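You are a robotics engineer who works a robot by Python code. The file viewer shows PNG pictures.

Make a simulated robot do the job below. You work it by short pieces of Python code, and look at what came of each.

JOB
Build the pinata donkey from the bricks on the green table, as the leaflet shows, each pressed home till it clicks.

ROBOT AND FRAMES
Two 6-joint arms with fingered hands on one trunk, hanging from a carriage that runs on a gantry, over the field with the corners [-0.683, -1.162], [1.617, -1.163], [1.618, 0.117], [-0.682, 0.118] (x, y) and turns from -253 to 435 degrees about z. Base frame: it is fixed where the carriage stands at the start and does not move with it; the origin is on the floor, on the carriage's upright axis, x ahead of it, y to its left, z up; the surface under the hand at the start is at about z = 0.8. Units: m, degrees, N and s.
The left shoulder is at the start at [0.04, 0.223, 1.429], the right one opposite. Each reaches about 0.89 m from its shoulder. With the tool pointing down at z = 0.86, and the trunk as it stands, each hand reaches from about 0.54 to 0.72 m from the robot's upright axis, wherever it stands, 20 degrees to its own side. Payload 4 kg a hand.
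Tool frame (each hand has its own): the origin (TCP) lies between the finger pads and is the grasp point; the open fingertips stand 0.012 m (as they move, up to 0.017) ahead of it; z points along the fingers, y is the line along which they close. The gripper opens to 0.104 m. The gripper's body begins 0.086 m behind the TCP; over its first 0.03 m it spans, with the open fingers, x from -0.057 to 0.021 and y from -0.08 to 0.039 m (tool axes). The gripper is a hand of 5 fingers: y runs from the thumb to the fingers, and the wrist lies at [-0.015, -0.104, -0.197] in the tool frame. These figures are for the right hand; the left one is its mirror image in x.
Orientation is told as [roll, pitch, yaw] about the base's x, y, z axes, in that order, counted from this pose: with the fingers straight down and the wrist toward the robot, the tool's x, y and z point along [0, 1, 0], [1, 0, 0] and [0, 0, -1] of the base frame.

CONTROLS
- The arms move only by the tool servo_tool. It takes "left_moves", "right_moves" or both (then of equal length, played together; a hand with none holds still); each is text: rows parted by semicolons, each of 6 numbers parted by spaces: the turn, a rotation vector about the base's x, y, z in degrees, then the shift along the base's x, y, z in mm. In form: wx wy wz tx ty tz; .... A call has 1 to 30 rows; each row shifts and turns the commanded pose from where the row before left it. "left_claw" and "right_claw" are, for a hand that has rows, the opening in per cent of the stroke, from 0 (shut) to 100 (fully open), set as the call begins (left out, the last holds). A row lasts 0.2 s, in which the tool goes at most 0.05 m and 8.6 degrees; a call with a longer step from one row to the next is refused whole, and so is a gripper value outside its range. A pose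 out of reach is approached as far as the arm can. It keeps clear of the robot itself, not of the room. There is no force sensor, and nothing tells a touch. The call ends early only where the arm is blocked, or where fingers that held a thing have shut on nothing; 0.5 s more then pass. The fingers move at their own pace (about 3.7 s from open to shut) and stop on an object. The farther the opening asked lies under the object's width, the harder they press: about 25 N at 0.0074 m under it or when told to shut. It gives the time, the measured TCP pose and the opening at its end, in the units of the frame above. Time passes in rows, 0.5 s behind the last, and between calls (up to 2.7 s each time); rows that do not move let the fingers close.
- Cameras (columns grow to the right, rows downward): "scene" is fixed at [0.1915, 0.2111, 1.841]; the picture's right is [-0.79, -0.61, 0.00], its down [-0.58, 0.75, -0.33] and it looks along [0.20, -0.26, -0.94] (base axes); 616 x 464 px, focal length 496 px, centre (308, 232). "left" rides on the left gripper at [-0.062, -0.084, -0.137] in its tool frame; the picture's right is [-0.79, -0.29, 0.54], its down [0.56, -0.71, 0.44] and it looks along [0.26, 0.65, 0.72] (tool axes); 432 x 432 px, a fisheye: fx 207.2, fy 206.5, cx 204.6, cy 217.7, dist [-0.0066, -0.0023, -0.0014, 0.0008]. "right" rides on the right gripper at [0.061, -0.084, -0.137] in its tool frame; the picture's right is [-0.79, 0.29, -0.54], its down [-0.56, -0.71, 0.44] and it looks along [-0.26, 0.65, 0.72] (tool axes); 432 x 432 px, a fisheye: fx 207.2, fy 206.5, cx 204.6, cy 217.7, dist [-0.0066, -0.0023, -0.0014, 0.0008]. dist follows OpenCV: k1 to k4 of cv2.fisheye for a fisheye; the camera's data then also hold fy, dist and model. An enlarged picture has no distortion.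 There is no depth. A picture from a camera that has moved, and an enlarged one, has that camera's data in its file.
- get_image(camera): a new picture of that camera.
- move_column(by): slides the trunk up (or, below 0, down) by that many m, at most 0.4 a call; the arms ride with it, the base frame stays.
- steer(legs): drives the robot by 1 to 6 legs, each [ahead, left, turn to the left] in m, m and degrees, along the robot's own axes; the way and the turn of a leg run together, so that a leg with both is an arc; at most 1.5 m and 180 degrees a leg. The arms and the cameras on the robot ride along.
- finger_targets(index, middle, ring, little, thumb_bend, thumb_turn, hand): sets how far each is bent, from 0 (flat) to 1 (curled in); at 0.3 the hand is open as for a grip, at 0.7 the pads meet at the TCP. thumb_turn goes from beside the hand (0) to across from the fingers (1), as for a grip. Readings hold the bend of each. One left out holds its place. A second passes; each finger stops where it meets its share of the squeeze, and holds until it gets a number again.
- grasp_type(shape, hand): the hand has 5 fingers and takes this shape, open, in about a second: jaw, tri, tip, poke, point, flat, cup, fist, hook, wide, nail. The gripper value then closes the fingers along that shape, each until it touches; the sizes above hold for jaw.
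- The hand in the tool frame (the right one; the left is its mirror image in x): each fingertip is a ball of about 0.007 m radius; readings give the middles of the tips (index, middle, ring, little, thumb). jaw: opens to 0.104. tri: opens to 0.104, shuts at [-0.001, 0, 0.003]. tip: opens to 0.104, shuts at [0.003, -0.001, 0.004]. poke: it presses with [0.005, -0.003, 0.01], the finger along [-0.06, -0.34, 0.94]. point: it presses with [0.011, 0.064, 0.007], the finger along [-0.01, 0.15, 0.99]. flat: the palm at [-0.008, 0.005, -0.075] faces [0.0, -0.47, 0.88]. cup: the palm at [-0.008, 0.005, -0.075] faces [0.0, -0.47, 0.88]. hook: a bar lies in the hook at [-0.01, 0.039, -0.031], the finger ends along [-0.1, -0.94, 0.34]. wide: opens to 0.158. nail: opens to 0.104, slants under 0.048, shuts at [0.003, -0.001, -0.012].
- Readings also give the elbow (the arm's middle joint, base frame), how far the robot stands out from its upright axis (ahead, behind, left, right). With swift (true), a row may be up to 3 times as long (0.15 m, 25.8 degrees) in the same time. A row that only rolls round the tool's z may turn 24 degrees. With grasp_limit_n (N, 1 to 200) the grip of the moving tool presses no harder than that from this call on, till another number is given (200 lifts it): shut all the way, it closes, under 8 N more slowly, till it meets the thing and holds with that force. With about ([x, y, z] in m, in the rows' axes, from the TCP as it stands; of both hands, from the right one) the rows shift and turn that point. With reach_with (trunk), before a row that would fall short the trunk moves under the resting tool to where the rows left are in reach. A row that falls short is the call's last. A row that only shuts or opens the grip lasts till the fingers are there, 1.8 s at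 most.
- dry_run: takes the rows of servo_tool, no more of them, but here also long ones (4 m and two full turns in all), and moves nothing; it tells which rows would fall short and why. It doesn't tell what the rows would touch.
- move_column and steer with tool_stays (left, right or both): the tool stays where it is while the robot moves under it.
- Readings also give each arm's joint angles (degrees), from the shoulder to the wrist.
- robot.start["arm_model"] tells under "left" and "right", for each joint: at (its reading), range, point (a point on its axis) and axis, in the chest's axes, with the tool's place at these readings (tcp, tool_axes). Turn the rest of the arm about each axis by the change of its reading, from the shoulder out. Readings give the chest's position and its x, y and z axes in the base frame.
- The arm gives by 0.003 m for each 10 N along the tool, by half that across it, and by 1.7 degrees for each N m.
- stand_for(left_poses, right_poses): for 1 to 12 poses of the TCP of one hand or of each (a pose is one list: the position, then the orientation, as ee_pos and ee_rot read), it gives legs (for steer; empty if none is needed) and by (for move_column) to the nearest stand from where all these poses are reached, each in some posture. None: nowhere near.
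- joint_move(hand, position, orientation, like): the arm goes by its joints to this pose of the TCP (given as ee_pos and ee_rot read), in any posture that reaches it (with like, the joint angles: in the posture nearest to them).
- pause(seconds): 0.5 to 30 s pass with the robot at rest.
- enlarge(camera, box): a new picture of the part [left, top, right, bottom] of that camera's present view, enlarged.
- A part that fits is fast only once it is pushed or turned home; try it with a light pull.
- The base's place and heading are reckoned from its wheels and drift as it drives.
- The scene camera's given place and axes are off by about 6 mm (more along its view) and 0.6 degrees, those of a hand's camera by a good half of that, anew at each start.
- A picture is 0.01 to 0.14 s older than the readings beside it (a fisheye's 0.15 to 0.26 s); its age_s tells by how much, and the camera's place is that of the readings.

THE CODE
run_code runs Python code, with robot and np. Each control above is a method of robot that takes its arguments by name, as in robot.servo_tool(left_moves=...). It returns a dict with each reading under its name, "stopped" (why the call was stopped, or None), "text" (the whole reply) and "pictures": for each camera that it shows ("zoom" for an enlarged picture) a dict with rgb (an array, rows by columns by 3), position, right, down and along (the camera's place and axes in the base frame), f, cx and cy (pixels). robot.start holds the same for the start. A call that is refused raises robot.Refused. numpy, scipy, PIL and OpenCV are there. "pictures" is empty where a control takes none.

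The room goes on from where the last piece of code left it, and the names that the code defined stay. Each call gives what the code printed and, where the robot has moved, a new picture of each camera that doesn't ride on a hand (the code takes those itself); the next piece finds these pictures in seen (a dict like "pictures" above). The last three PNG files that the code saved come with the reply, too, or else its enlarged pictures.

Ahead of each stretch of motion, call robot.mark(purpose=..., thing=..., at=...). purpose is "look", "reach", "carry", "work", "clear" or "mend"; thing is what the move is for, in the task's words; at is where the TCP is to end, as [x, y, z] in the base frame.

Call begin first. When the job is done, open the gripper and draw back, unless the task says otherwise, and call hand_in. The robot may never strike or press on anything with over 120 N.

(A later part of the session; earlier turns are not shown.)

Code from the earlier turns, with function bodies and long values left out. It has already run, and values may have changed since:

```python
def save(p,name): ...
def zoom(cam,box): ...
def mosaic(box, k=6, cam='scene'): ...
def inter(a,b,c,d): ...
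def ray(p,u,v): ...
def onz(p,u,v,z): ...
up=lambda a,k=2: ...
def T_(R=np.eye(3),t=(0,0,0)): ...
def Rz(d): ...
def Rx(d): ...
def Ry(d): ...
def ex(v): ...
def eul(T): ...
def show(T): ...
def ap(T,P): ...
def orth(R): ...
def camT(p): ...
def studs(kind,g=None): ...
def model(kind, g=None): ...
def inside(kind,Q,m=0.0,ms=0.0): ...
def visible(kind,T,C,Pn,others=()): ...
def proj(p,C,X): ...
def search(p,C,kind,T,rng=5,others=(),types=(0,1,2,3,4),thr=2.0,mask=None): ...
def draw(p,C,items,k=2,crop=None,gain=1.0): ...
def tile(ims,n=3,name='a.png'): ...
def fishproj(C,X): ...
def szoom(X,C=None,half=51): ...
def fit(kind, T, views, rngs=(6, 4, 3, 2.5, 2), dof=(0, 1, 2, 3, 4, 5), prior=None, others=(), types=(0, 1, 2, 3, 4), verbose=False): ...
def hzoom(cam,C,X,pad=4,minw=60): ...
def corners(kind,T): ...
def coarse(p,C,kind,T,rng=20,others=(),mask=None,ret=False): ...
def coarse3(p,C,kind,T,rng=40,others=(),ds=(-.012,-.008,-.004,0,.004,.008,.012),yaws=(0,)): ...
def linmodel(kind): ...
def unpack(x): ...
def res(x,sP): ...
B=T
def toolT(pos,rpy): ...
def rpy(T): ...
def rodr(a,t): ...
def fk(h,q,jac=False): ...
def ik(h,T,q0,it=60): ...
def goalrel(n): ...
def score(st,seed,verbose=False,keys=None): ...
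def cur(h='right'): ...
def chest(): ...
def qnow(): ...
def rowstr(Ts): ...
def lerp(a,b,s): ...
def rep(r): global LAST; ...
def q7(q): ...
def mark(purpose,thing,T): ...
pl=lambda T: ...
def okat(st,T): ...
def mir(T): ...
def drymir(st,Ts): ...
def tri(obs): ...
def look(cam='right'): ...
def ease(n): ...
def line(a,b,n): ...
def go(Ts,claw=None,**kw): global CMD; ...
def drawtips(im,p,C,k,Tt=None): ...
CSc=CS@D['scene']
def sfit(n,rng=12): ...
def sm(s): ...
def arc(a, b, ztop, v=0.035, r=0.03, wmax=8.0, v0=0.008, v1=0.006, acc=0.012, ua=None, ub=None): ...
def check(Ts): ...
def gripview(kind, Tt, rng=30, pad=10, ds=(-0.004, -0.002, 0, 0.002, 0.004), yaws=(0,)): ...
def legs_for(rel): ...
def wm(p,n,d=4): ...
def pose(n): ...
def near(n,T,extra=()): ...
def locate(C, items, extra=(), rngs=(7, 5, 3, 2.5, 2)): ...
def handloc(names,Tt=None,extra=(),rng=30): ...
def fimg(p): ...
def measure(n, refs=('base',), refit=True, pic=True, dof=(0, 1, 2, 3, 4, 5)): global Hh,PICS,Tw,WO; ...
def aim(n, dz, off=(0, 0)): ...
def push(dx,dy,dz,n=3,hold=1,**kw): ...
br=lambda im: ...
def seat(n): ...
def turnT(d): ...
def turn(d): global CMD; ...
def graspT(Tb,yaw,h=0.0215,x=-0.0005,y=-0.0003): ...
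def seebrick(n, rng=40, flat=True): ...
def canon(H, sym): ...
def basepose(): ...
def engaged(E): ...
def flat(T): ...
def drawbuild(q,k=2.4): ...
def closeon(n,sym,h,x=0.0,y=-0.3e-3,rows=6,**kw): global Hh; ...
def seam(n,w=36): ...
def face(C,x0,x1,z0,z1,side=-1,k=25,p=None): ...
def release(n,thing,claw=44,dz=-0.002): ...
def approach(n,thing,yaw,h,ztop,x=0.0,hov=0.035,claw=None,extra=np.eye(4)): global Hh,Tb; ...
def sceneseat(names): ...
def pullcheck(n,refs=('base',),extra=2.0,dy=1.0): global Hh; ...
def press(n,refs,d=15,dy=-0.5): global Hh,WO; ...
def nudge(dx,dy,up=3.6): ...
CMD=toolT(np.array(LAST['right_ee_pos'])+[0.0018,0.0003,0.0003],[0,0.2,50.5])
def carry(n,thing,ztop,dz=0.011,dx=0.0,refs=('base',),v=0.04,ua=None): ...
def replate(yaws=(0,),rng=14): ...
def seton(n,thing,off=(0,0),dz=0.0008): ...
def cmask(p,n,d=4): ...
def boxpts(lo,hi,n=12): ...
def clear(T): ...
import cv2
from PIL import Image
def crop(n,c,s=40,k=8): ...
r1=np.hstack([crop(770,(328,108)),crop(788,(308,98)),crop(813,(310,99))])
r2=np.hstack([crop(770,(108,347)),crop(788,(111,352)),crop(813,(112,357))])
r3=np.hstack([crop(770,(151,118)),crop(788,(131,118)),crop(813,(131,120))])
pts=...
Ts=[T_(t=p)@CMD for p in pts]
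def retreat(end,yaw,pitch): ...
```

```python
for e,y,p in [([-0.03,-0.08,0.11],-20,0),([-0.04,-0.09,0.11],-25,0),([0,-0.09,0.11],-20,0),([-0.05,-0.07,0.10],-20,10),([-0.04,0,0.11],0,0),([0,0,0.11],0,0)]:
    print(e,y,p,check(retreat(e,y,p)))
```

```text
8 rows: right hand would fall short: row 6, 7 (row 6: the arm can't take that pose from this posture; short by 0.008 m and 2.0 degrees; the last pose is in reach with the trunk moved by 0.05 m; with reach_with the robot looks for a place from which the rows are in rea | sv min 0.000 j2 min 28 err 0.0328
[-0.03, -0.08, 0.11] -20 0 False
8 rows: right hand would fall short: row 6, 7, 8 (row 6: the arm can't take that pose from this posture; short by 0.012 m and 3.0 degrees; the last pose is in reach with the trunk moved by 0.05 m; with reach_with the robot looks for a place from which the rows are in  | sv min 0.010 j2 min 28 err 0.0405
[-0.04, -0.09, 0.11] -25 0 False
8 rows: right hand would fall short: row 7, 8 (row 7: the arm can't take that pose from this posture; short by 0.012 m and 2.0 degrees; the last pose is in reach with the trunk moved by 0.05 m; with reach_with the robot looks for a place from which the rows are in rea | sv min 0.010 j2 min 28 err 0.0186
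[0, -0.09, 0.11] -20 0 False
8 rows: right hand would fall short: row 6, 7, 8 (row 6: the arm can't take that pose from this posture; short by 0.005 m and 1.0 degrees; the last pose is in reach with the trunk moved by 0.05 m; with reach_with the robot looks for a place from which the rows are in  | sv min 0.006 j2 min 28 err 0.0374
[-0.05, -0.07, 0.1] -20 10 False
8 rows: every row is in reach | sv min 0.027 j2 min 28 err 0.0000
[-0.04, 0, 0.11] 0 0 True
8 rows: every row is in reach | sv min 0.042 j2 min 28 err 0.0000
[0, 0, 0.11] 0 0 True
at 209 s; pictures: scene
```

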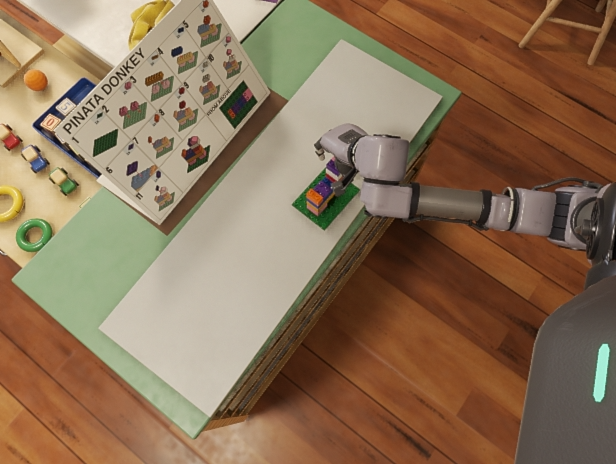

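```python
Ts=retreat([-0.02,0,0.12],-4,0)
if check(Ts):
    mark('clear','pinata donkey',Ts[-1]);go(Ts,claw=100)
    q=replate(yaws=(-1.5,0,1.5))
    q2=szoom(B['base'][:3,3]+[0,0,0.05],CSc)
    Image.fromarray(cv2.resize(q2['rgb'],None,fx=2.5,fy=2.5,interpolation=cv2.INTER_CUBIC)).save('a.png')
    Image.fromarray(up(look()['rgb'])).save('b.png')
    for n in ['pinkR','pinkL','yellow','blue','orange','saddle','tail','red','white','slope','ear']:
        try: sceneseat([n])
        except Exception as e: print(n,e)
```

```text
8 rows: every row is in reach | sv min 0.034 j2 min 28 err 0.0000
t 210.6 stopped None pos [0.4091, -0.1803, 1.0459] rot [0.1, -0.5, -23.7] w 0.094
   tips [[11.3, 56.9, 2.9], [-10.1, -4.7, -47.1], [-26.5, -6.9, -54.4], [-42.0, -10.1, -61.2], [-0.9, -59.1, 1.9]] bend [0.32, 0.93, 0.95, 0.96, 0.34, 0.98] 
   q [-24.1, 45.5, 0.0, 130.1, 5.2, -84.0, 72.7] base [-0.0894, 0.1105, 21.2] chest [-0.0908, 0.1118, 1.4298]
   cmd [ 0.41   -0.1785  1.0461] [  0.27  -0.59 -23.64] off mm [-0.9 -1.8 -0.2] deg [-0.12  0.15 -0.06]
  n [1147] med 0.203
plate moved pos [-0.  0.  0.] rpy [0. 0. 0.] now pos [ 432.85 -155.27  806.42] rpy [  0.     0.   -92.92]
   pinkR gap by scene 0.40 47
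   pinkL gap by scene 0.51 84
   yellow gap by scene 0.68 154
   blue gap by scene 0.40 165
   orange gap by scene 1.18 49
   saddle gap by scene 0.29 179
   tail gap by scene 0.29 162
   red gap by scene -0.25 59
   white gap by scene 0.07 82
   slope gap by scene -0.45 94
   ear gap by scene 0.54 127
at 217 s; pictures: scene, a.png, b.png
```

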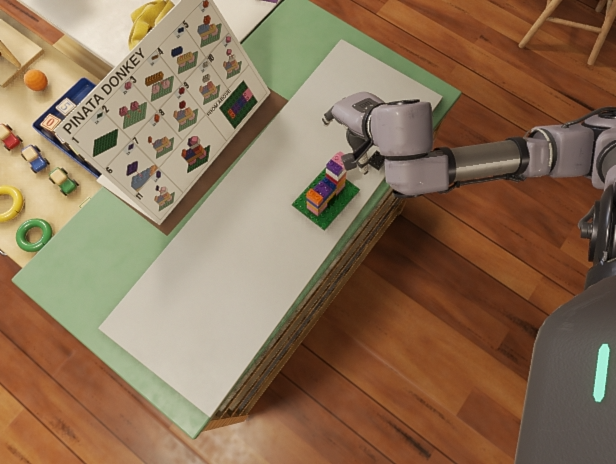

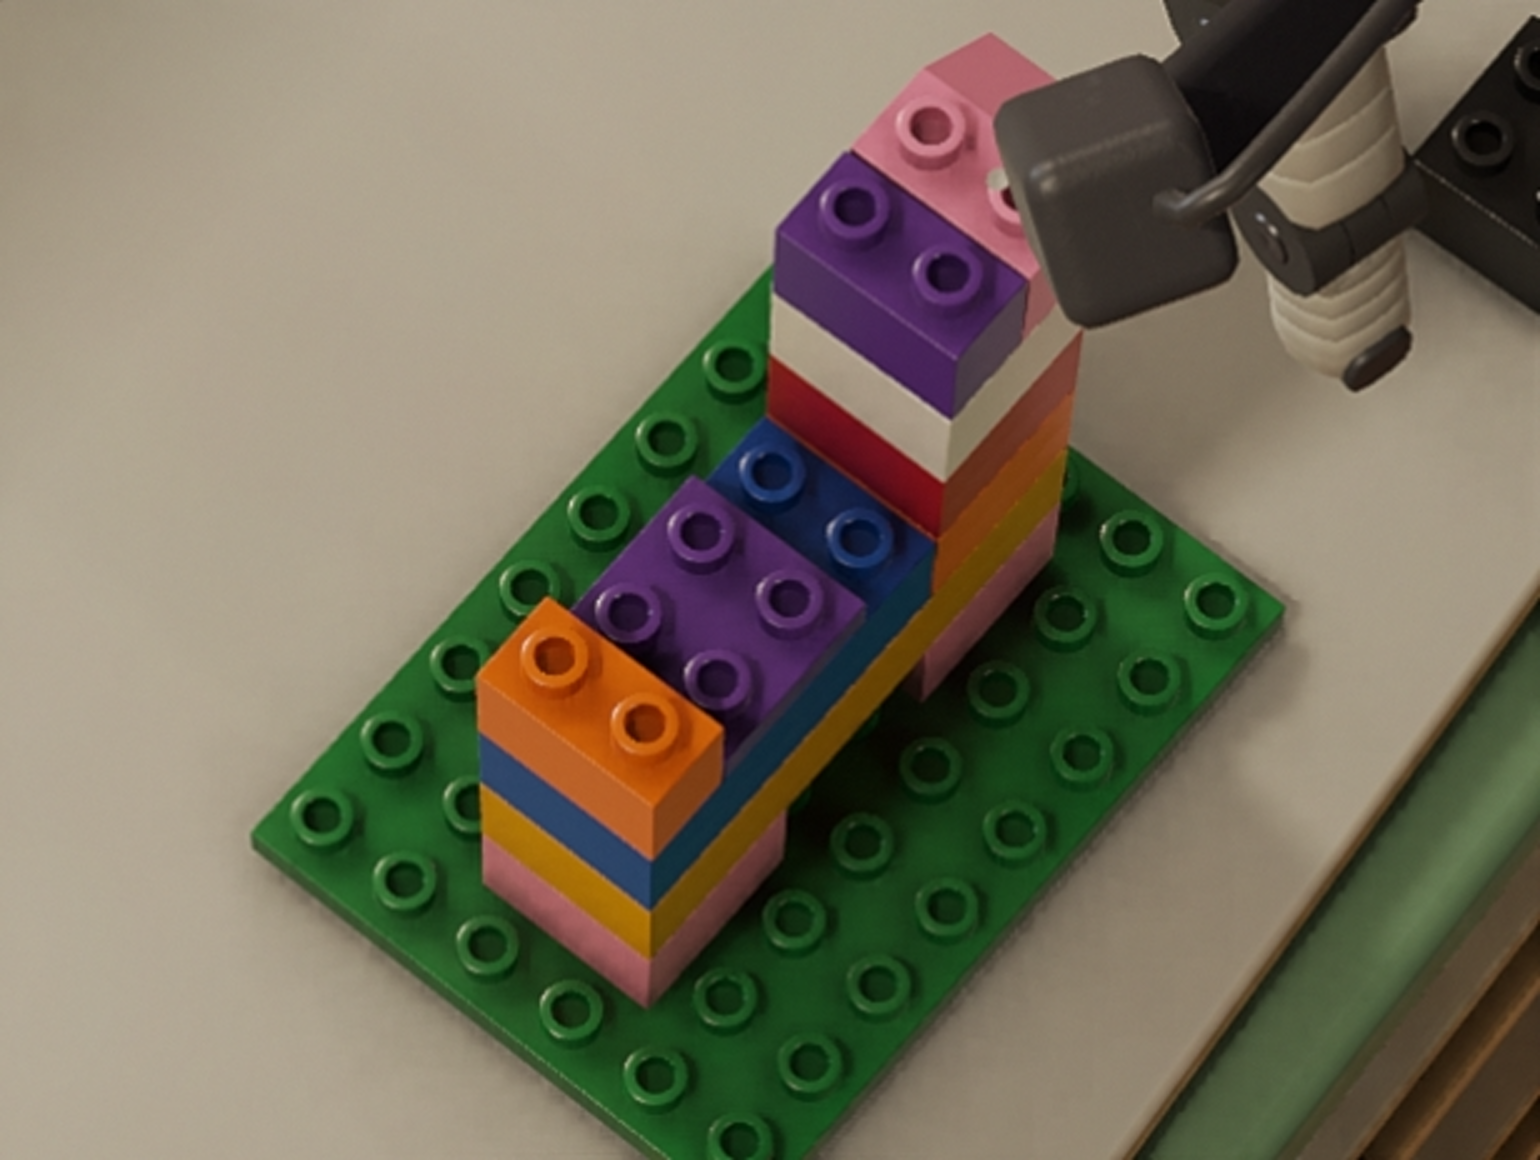

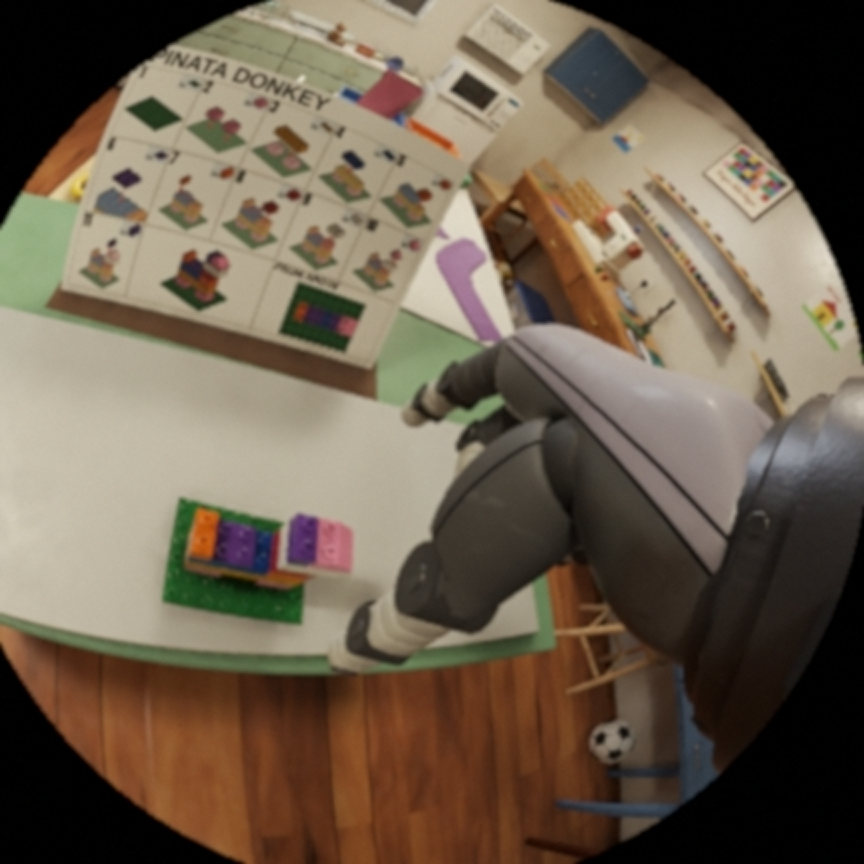

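```python
z=lambda box:up(br(robot.enlarge(camera='right',box=box)['pictures']['zoom']['rgb']))
try:
    ims=[z([78,228,182,332]),z([72,95,188,211])]
except Exception as e:
    print(e);z=lambda box:up(robot.enlarge(camera='right',box=box)['pictures']['zoom']['rgb']);ims=[z([78,228,182,332]),z([72,95,188,211])]
Image.fromarray(np.hstack(ims)).save('a.png')
now=robot.get_image(camera='scene')['pictures']['scene']['rgb']
Image.fromarray(cv2.resize(np.hstack([robot.start['pictures']['scene']['rgb'],now]),None,fx=1.5,fy=1.5)).save('b.png')
```

```text
at 220 s; pictures: a.png, b.png
```

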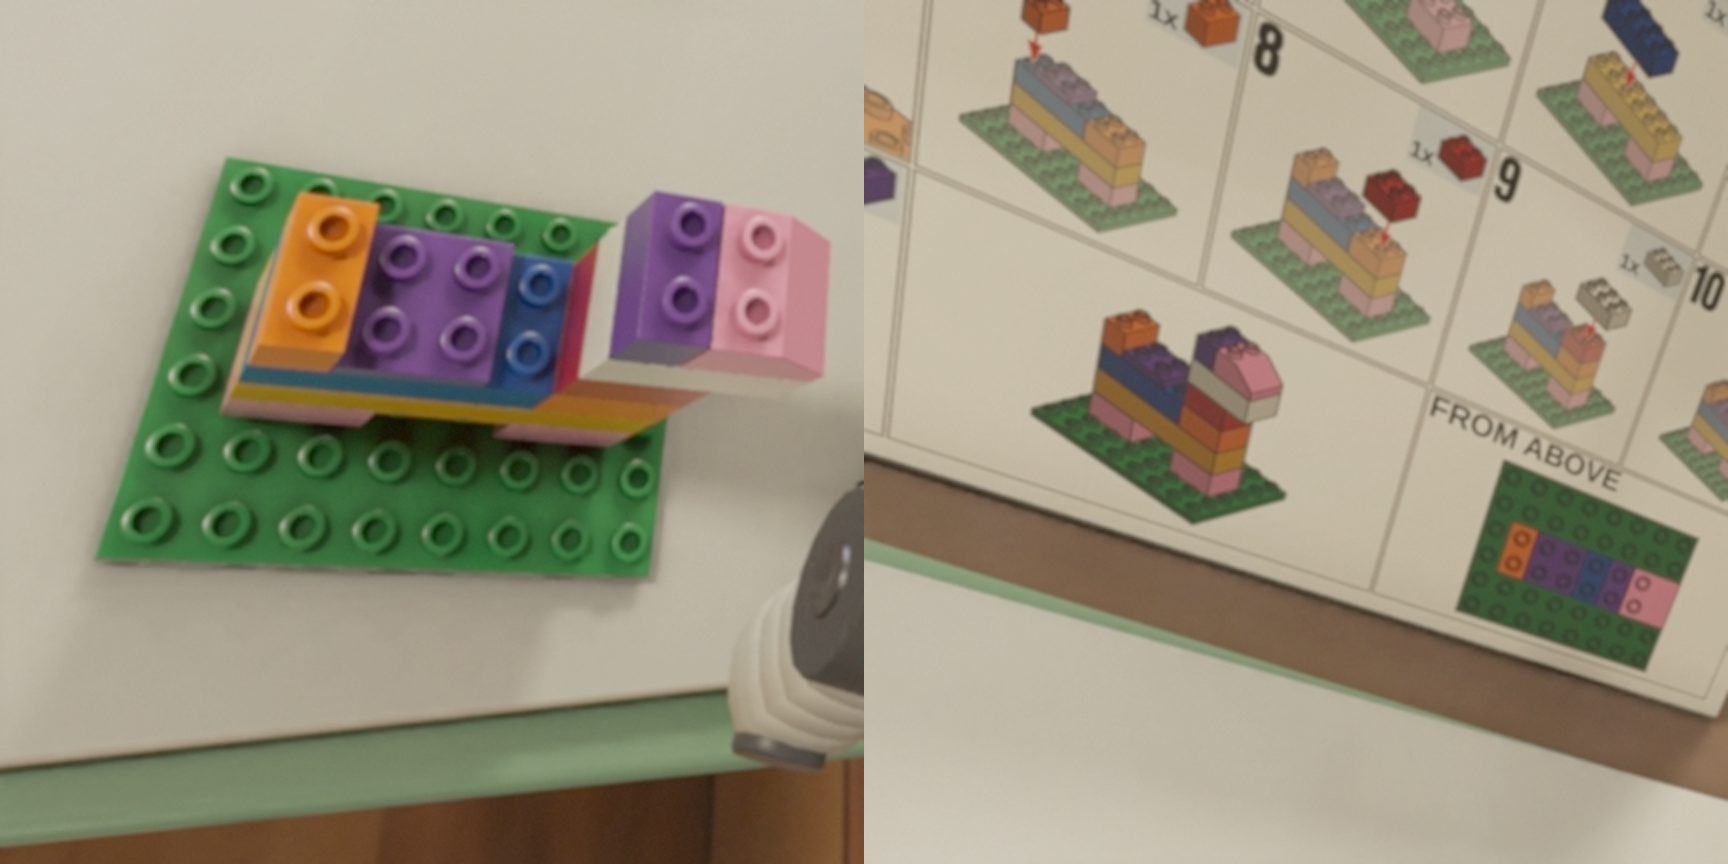

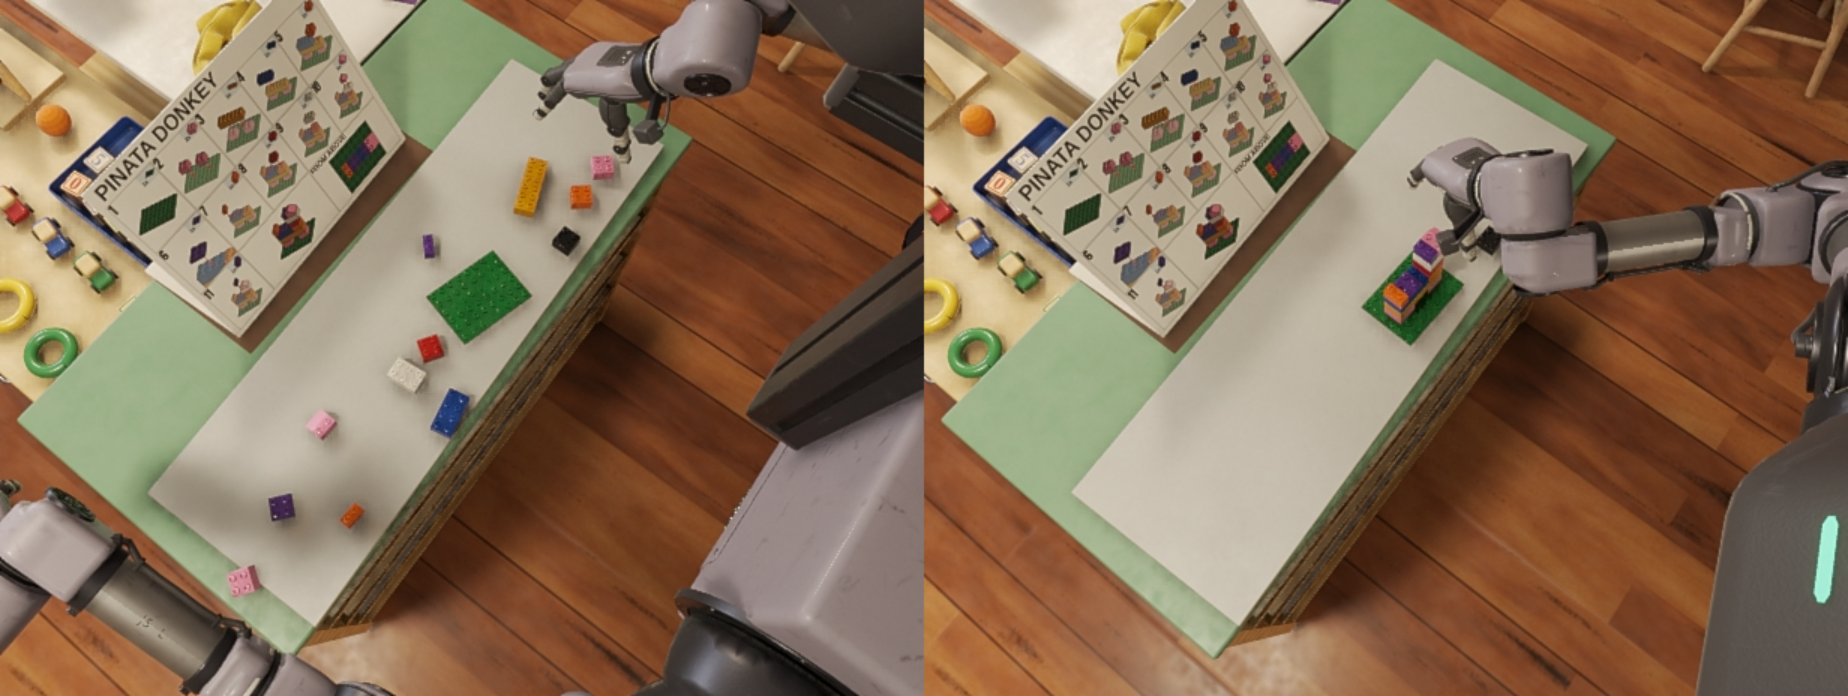

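Request:
hand_in()

```text
Handed in.
```

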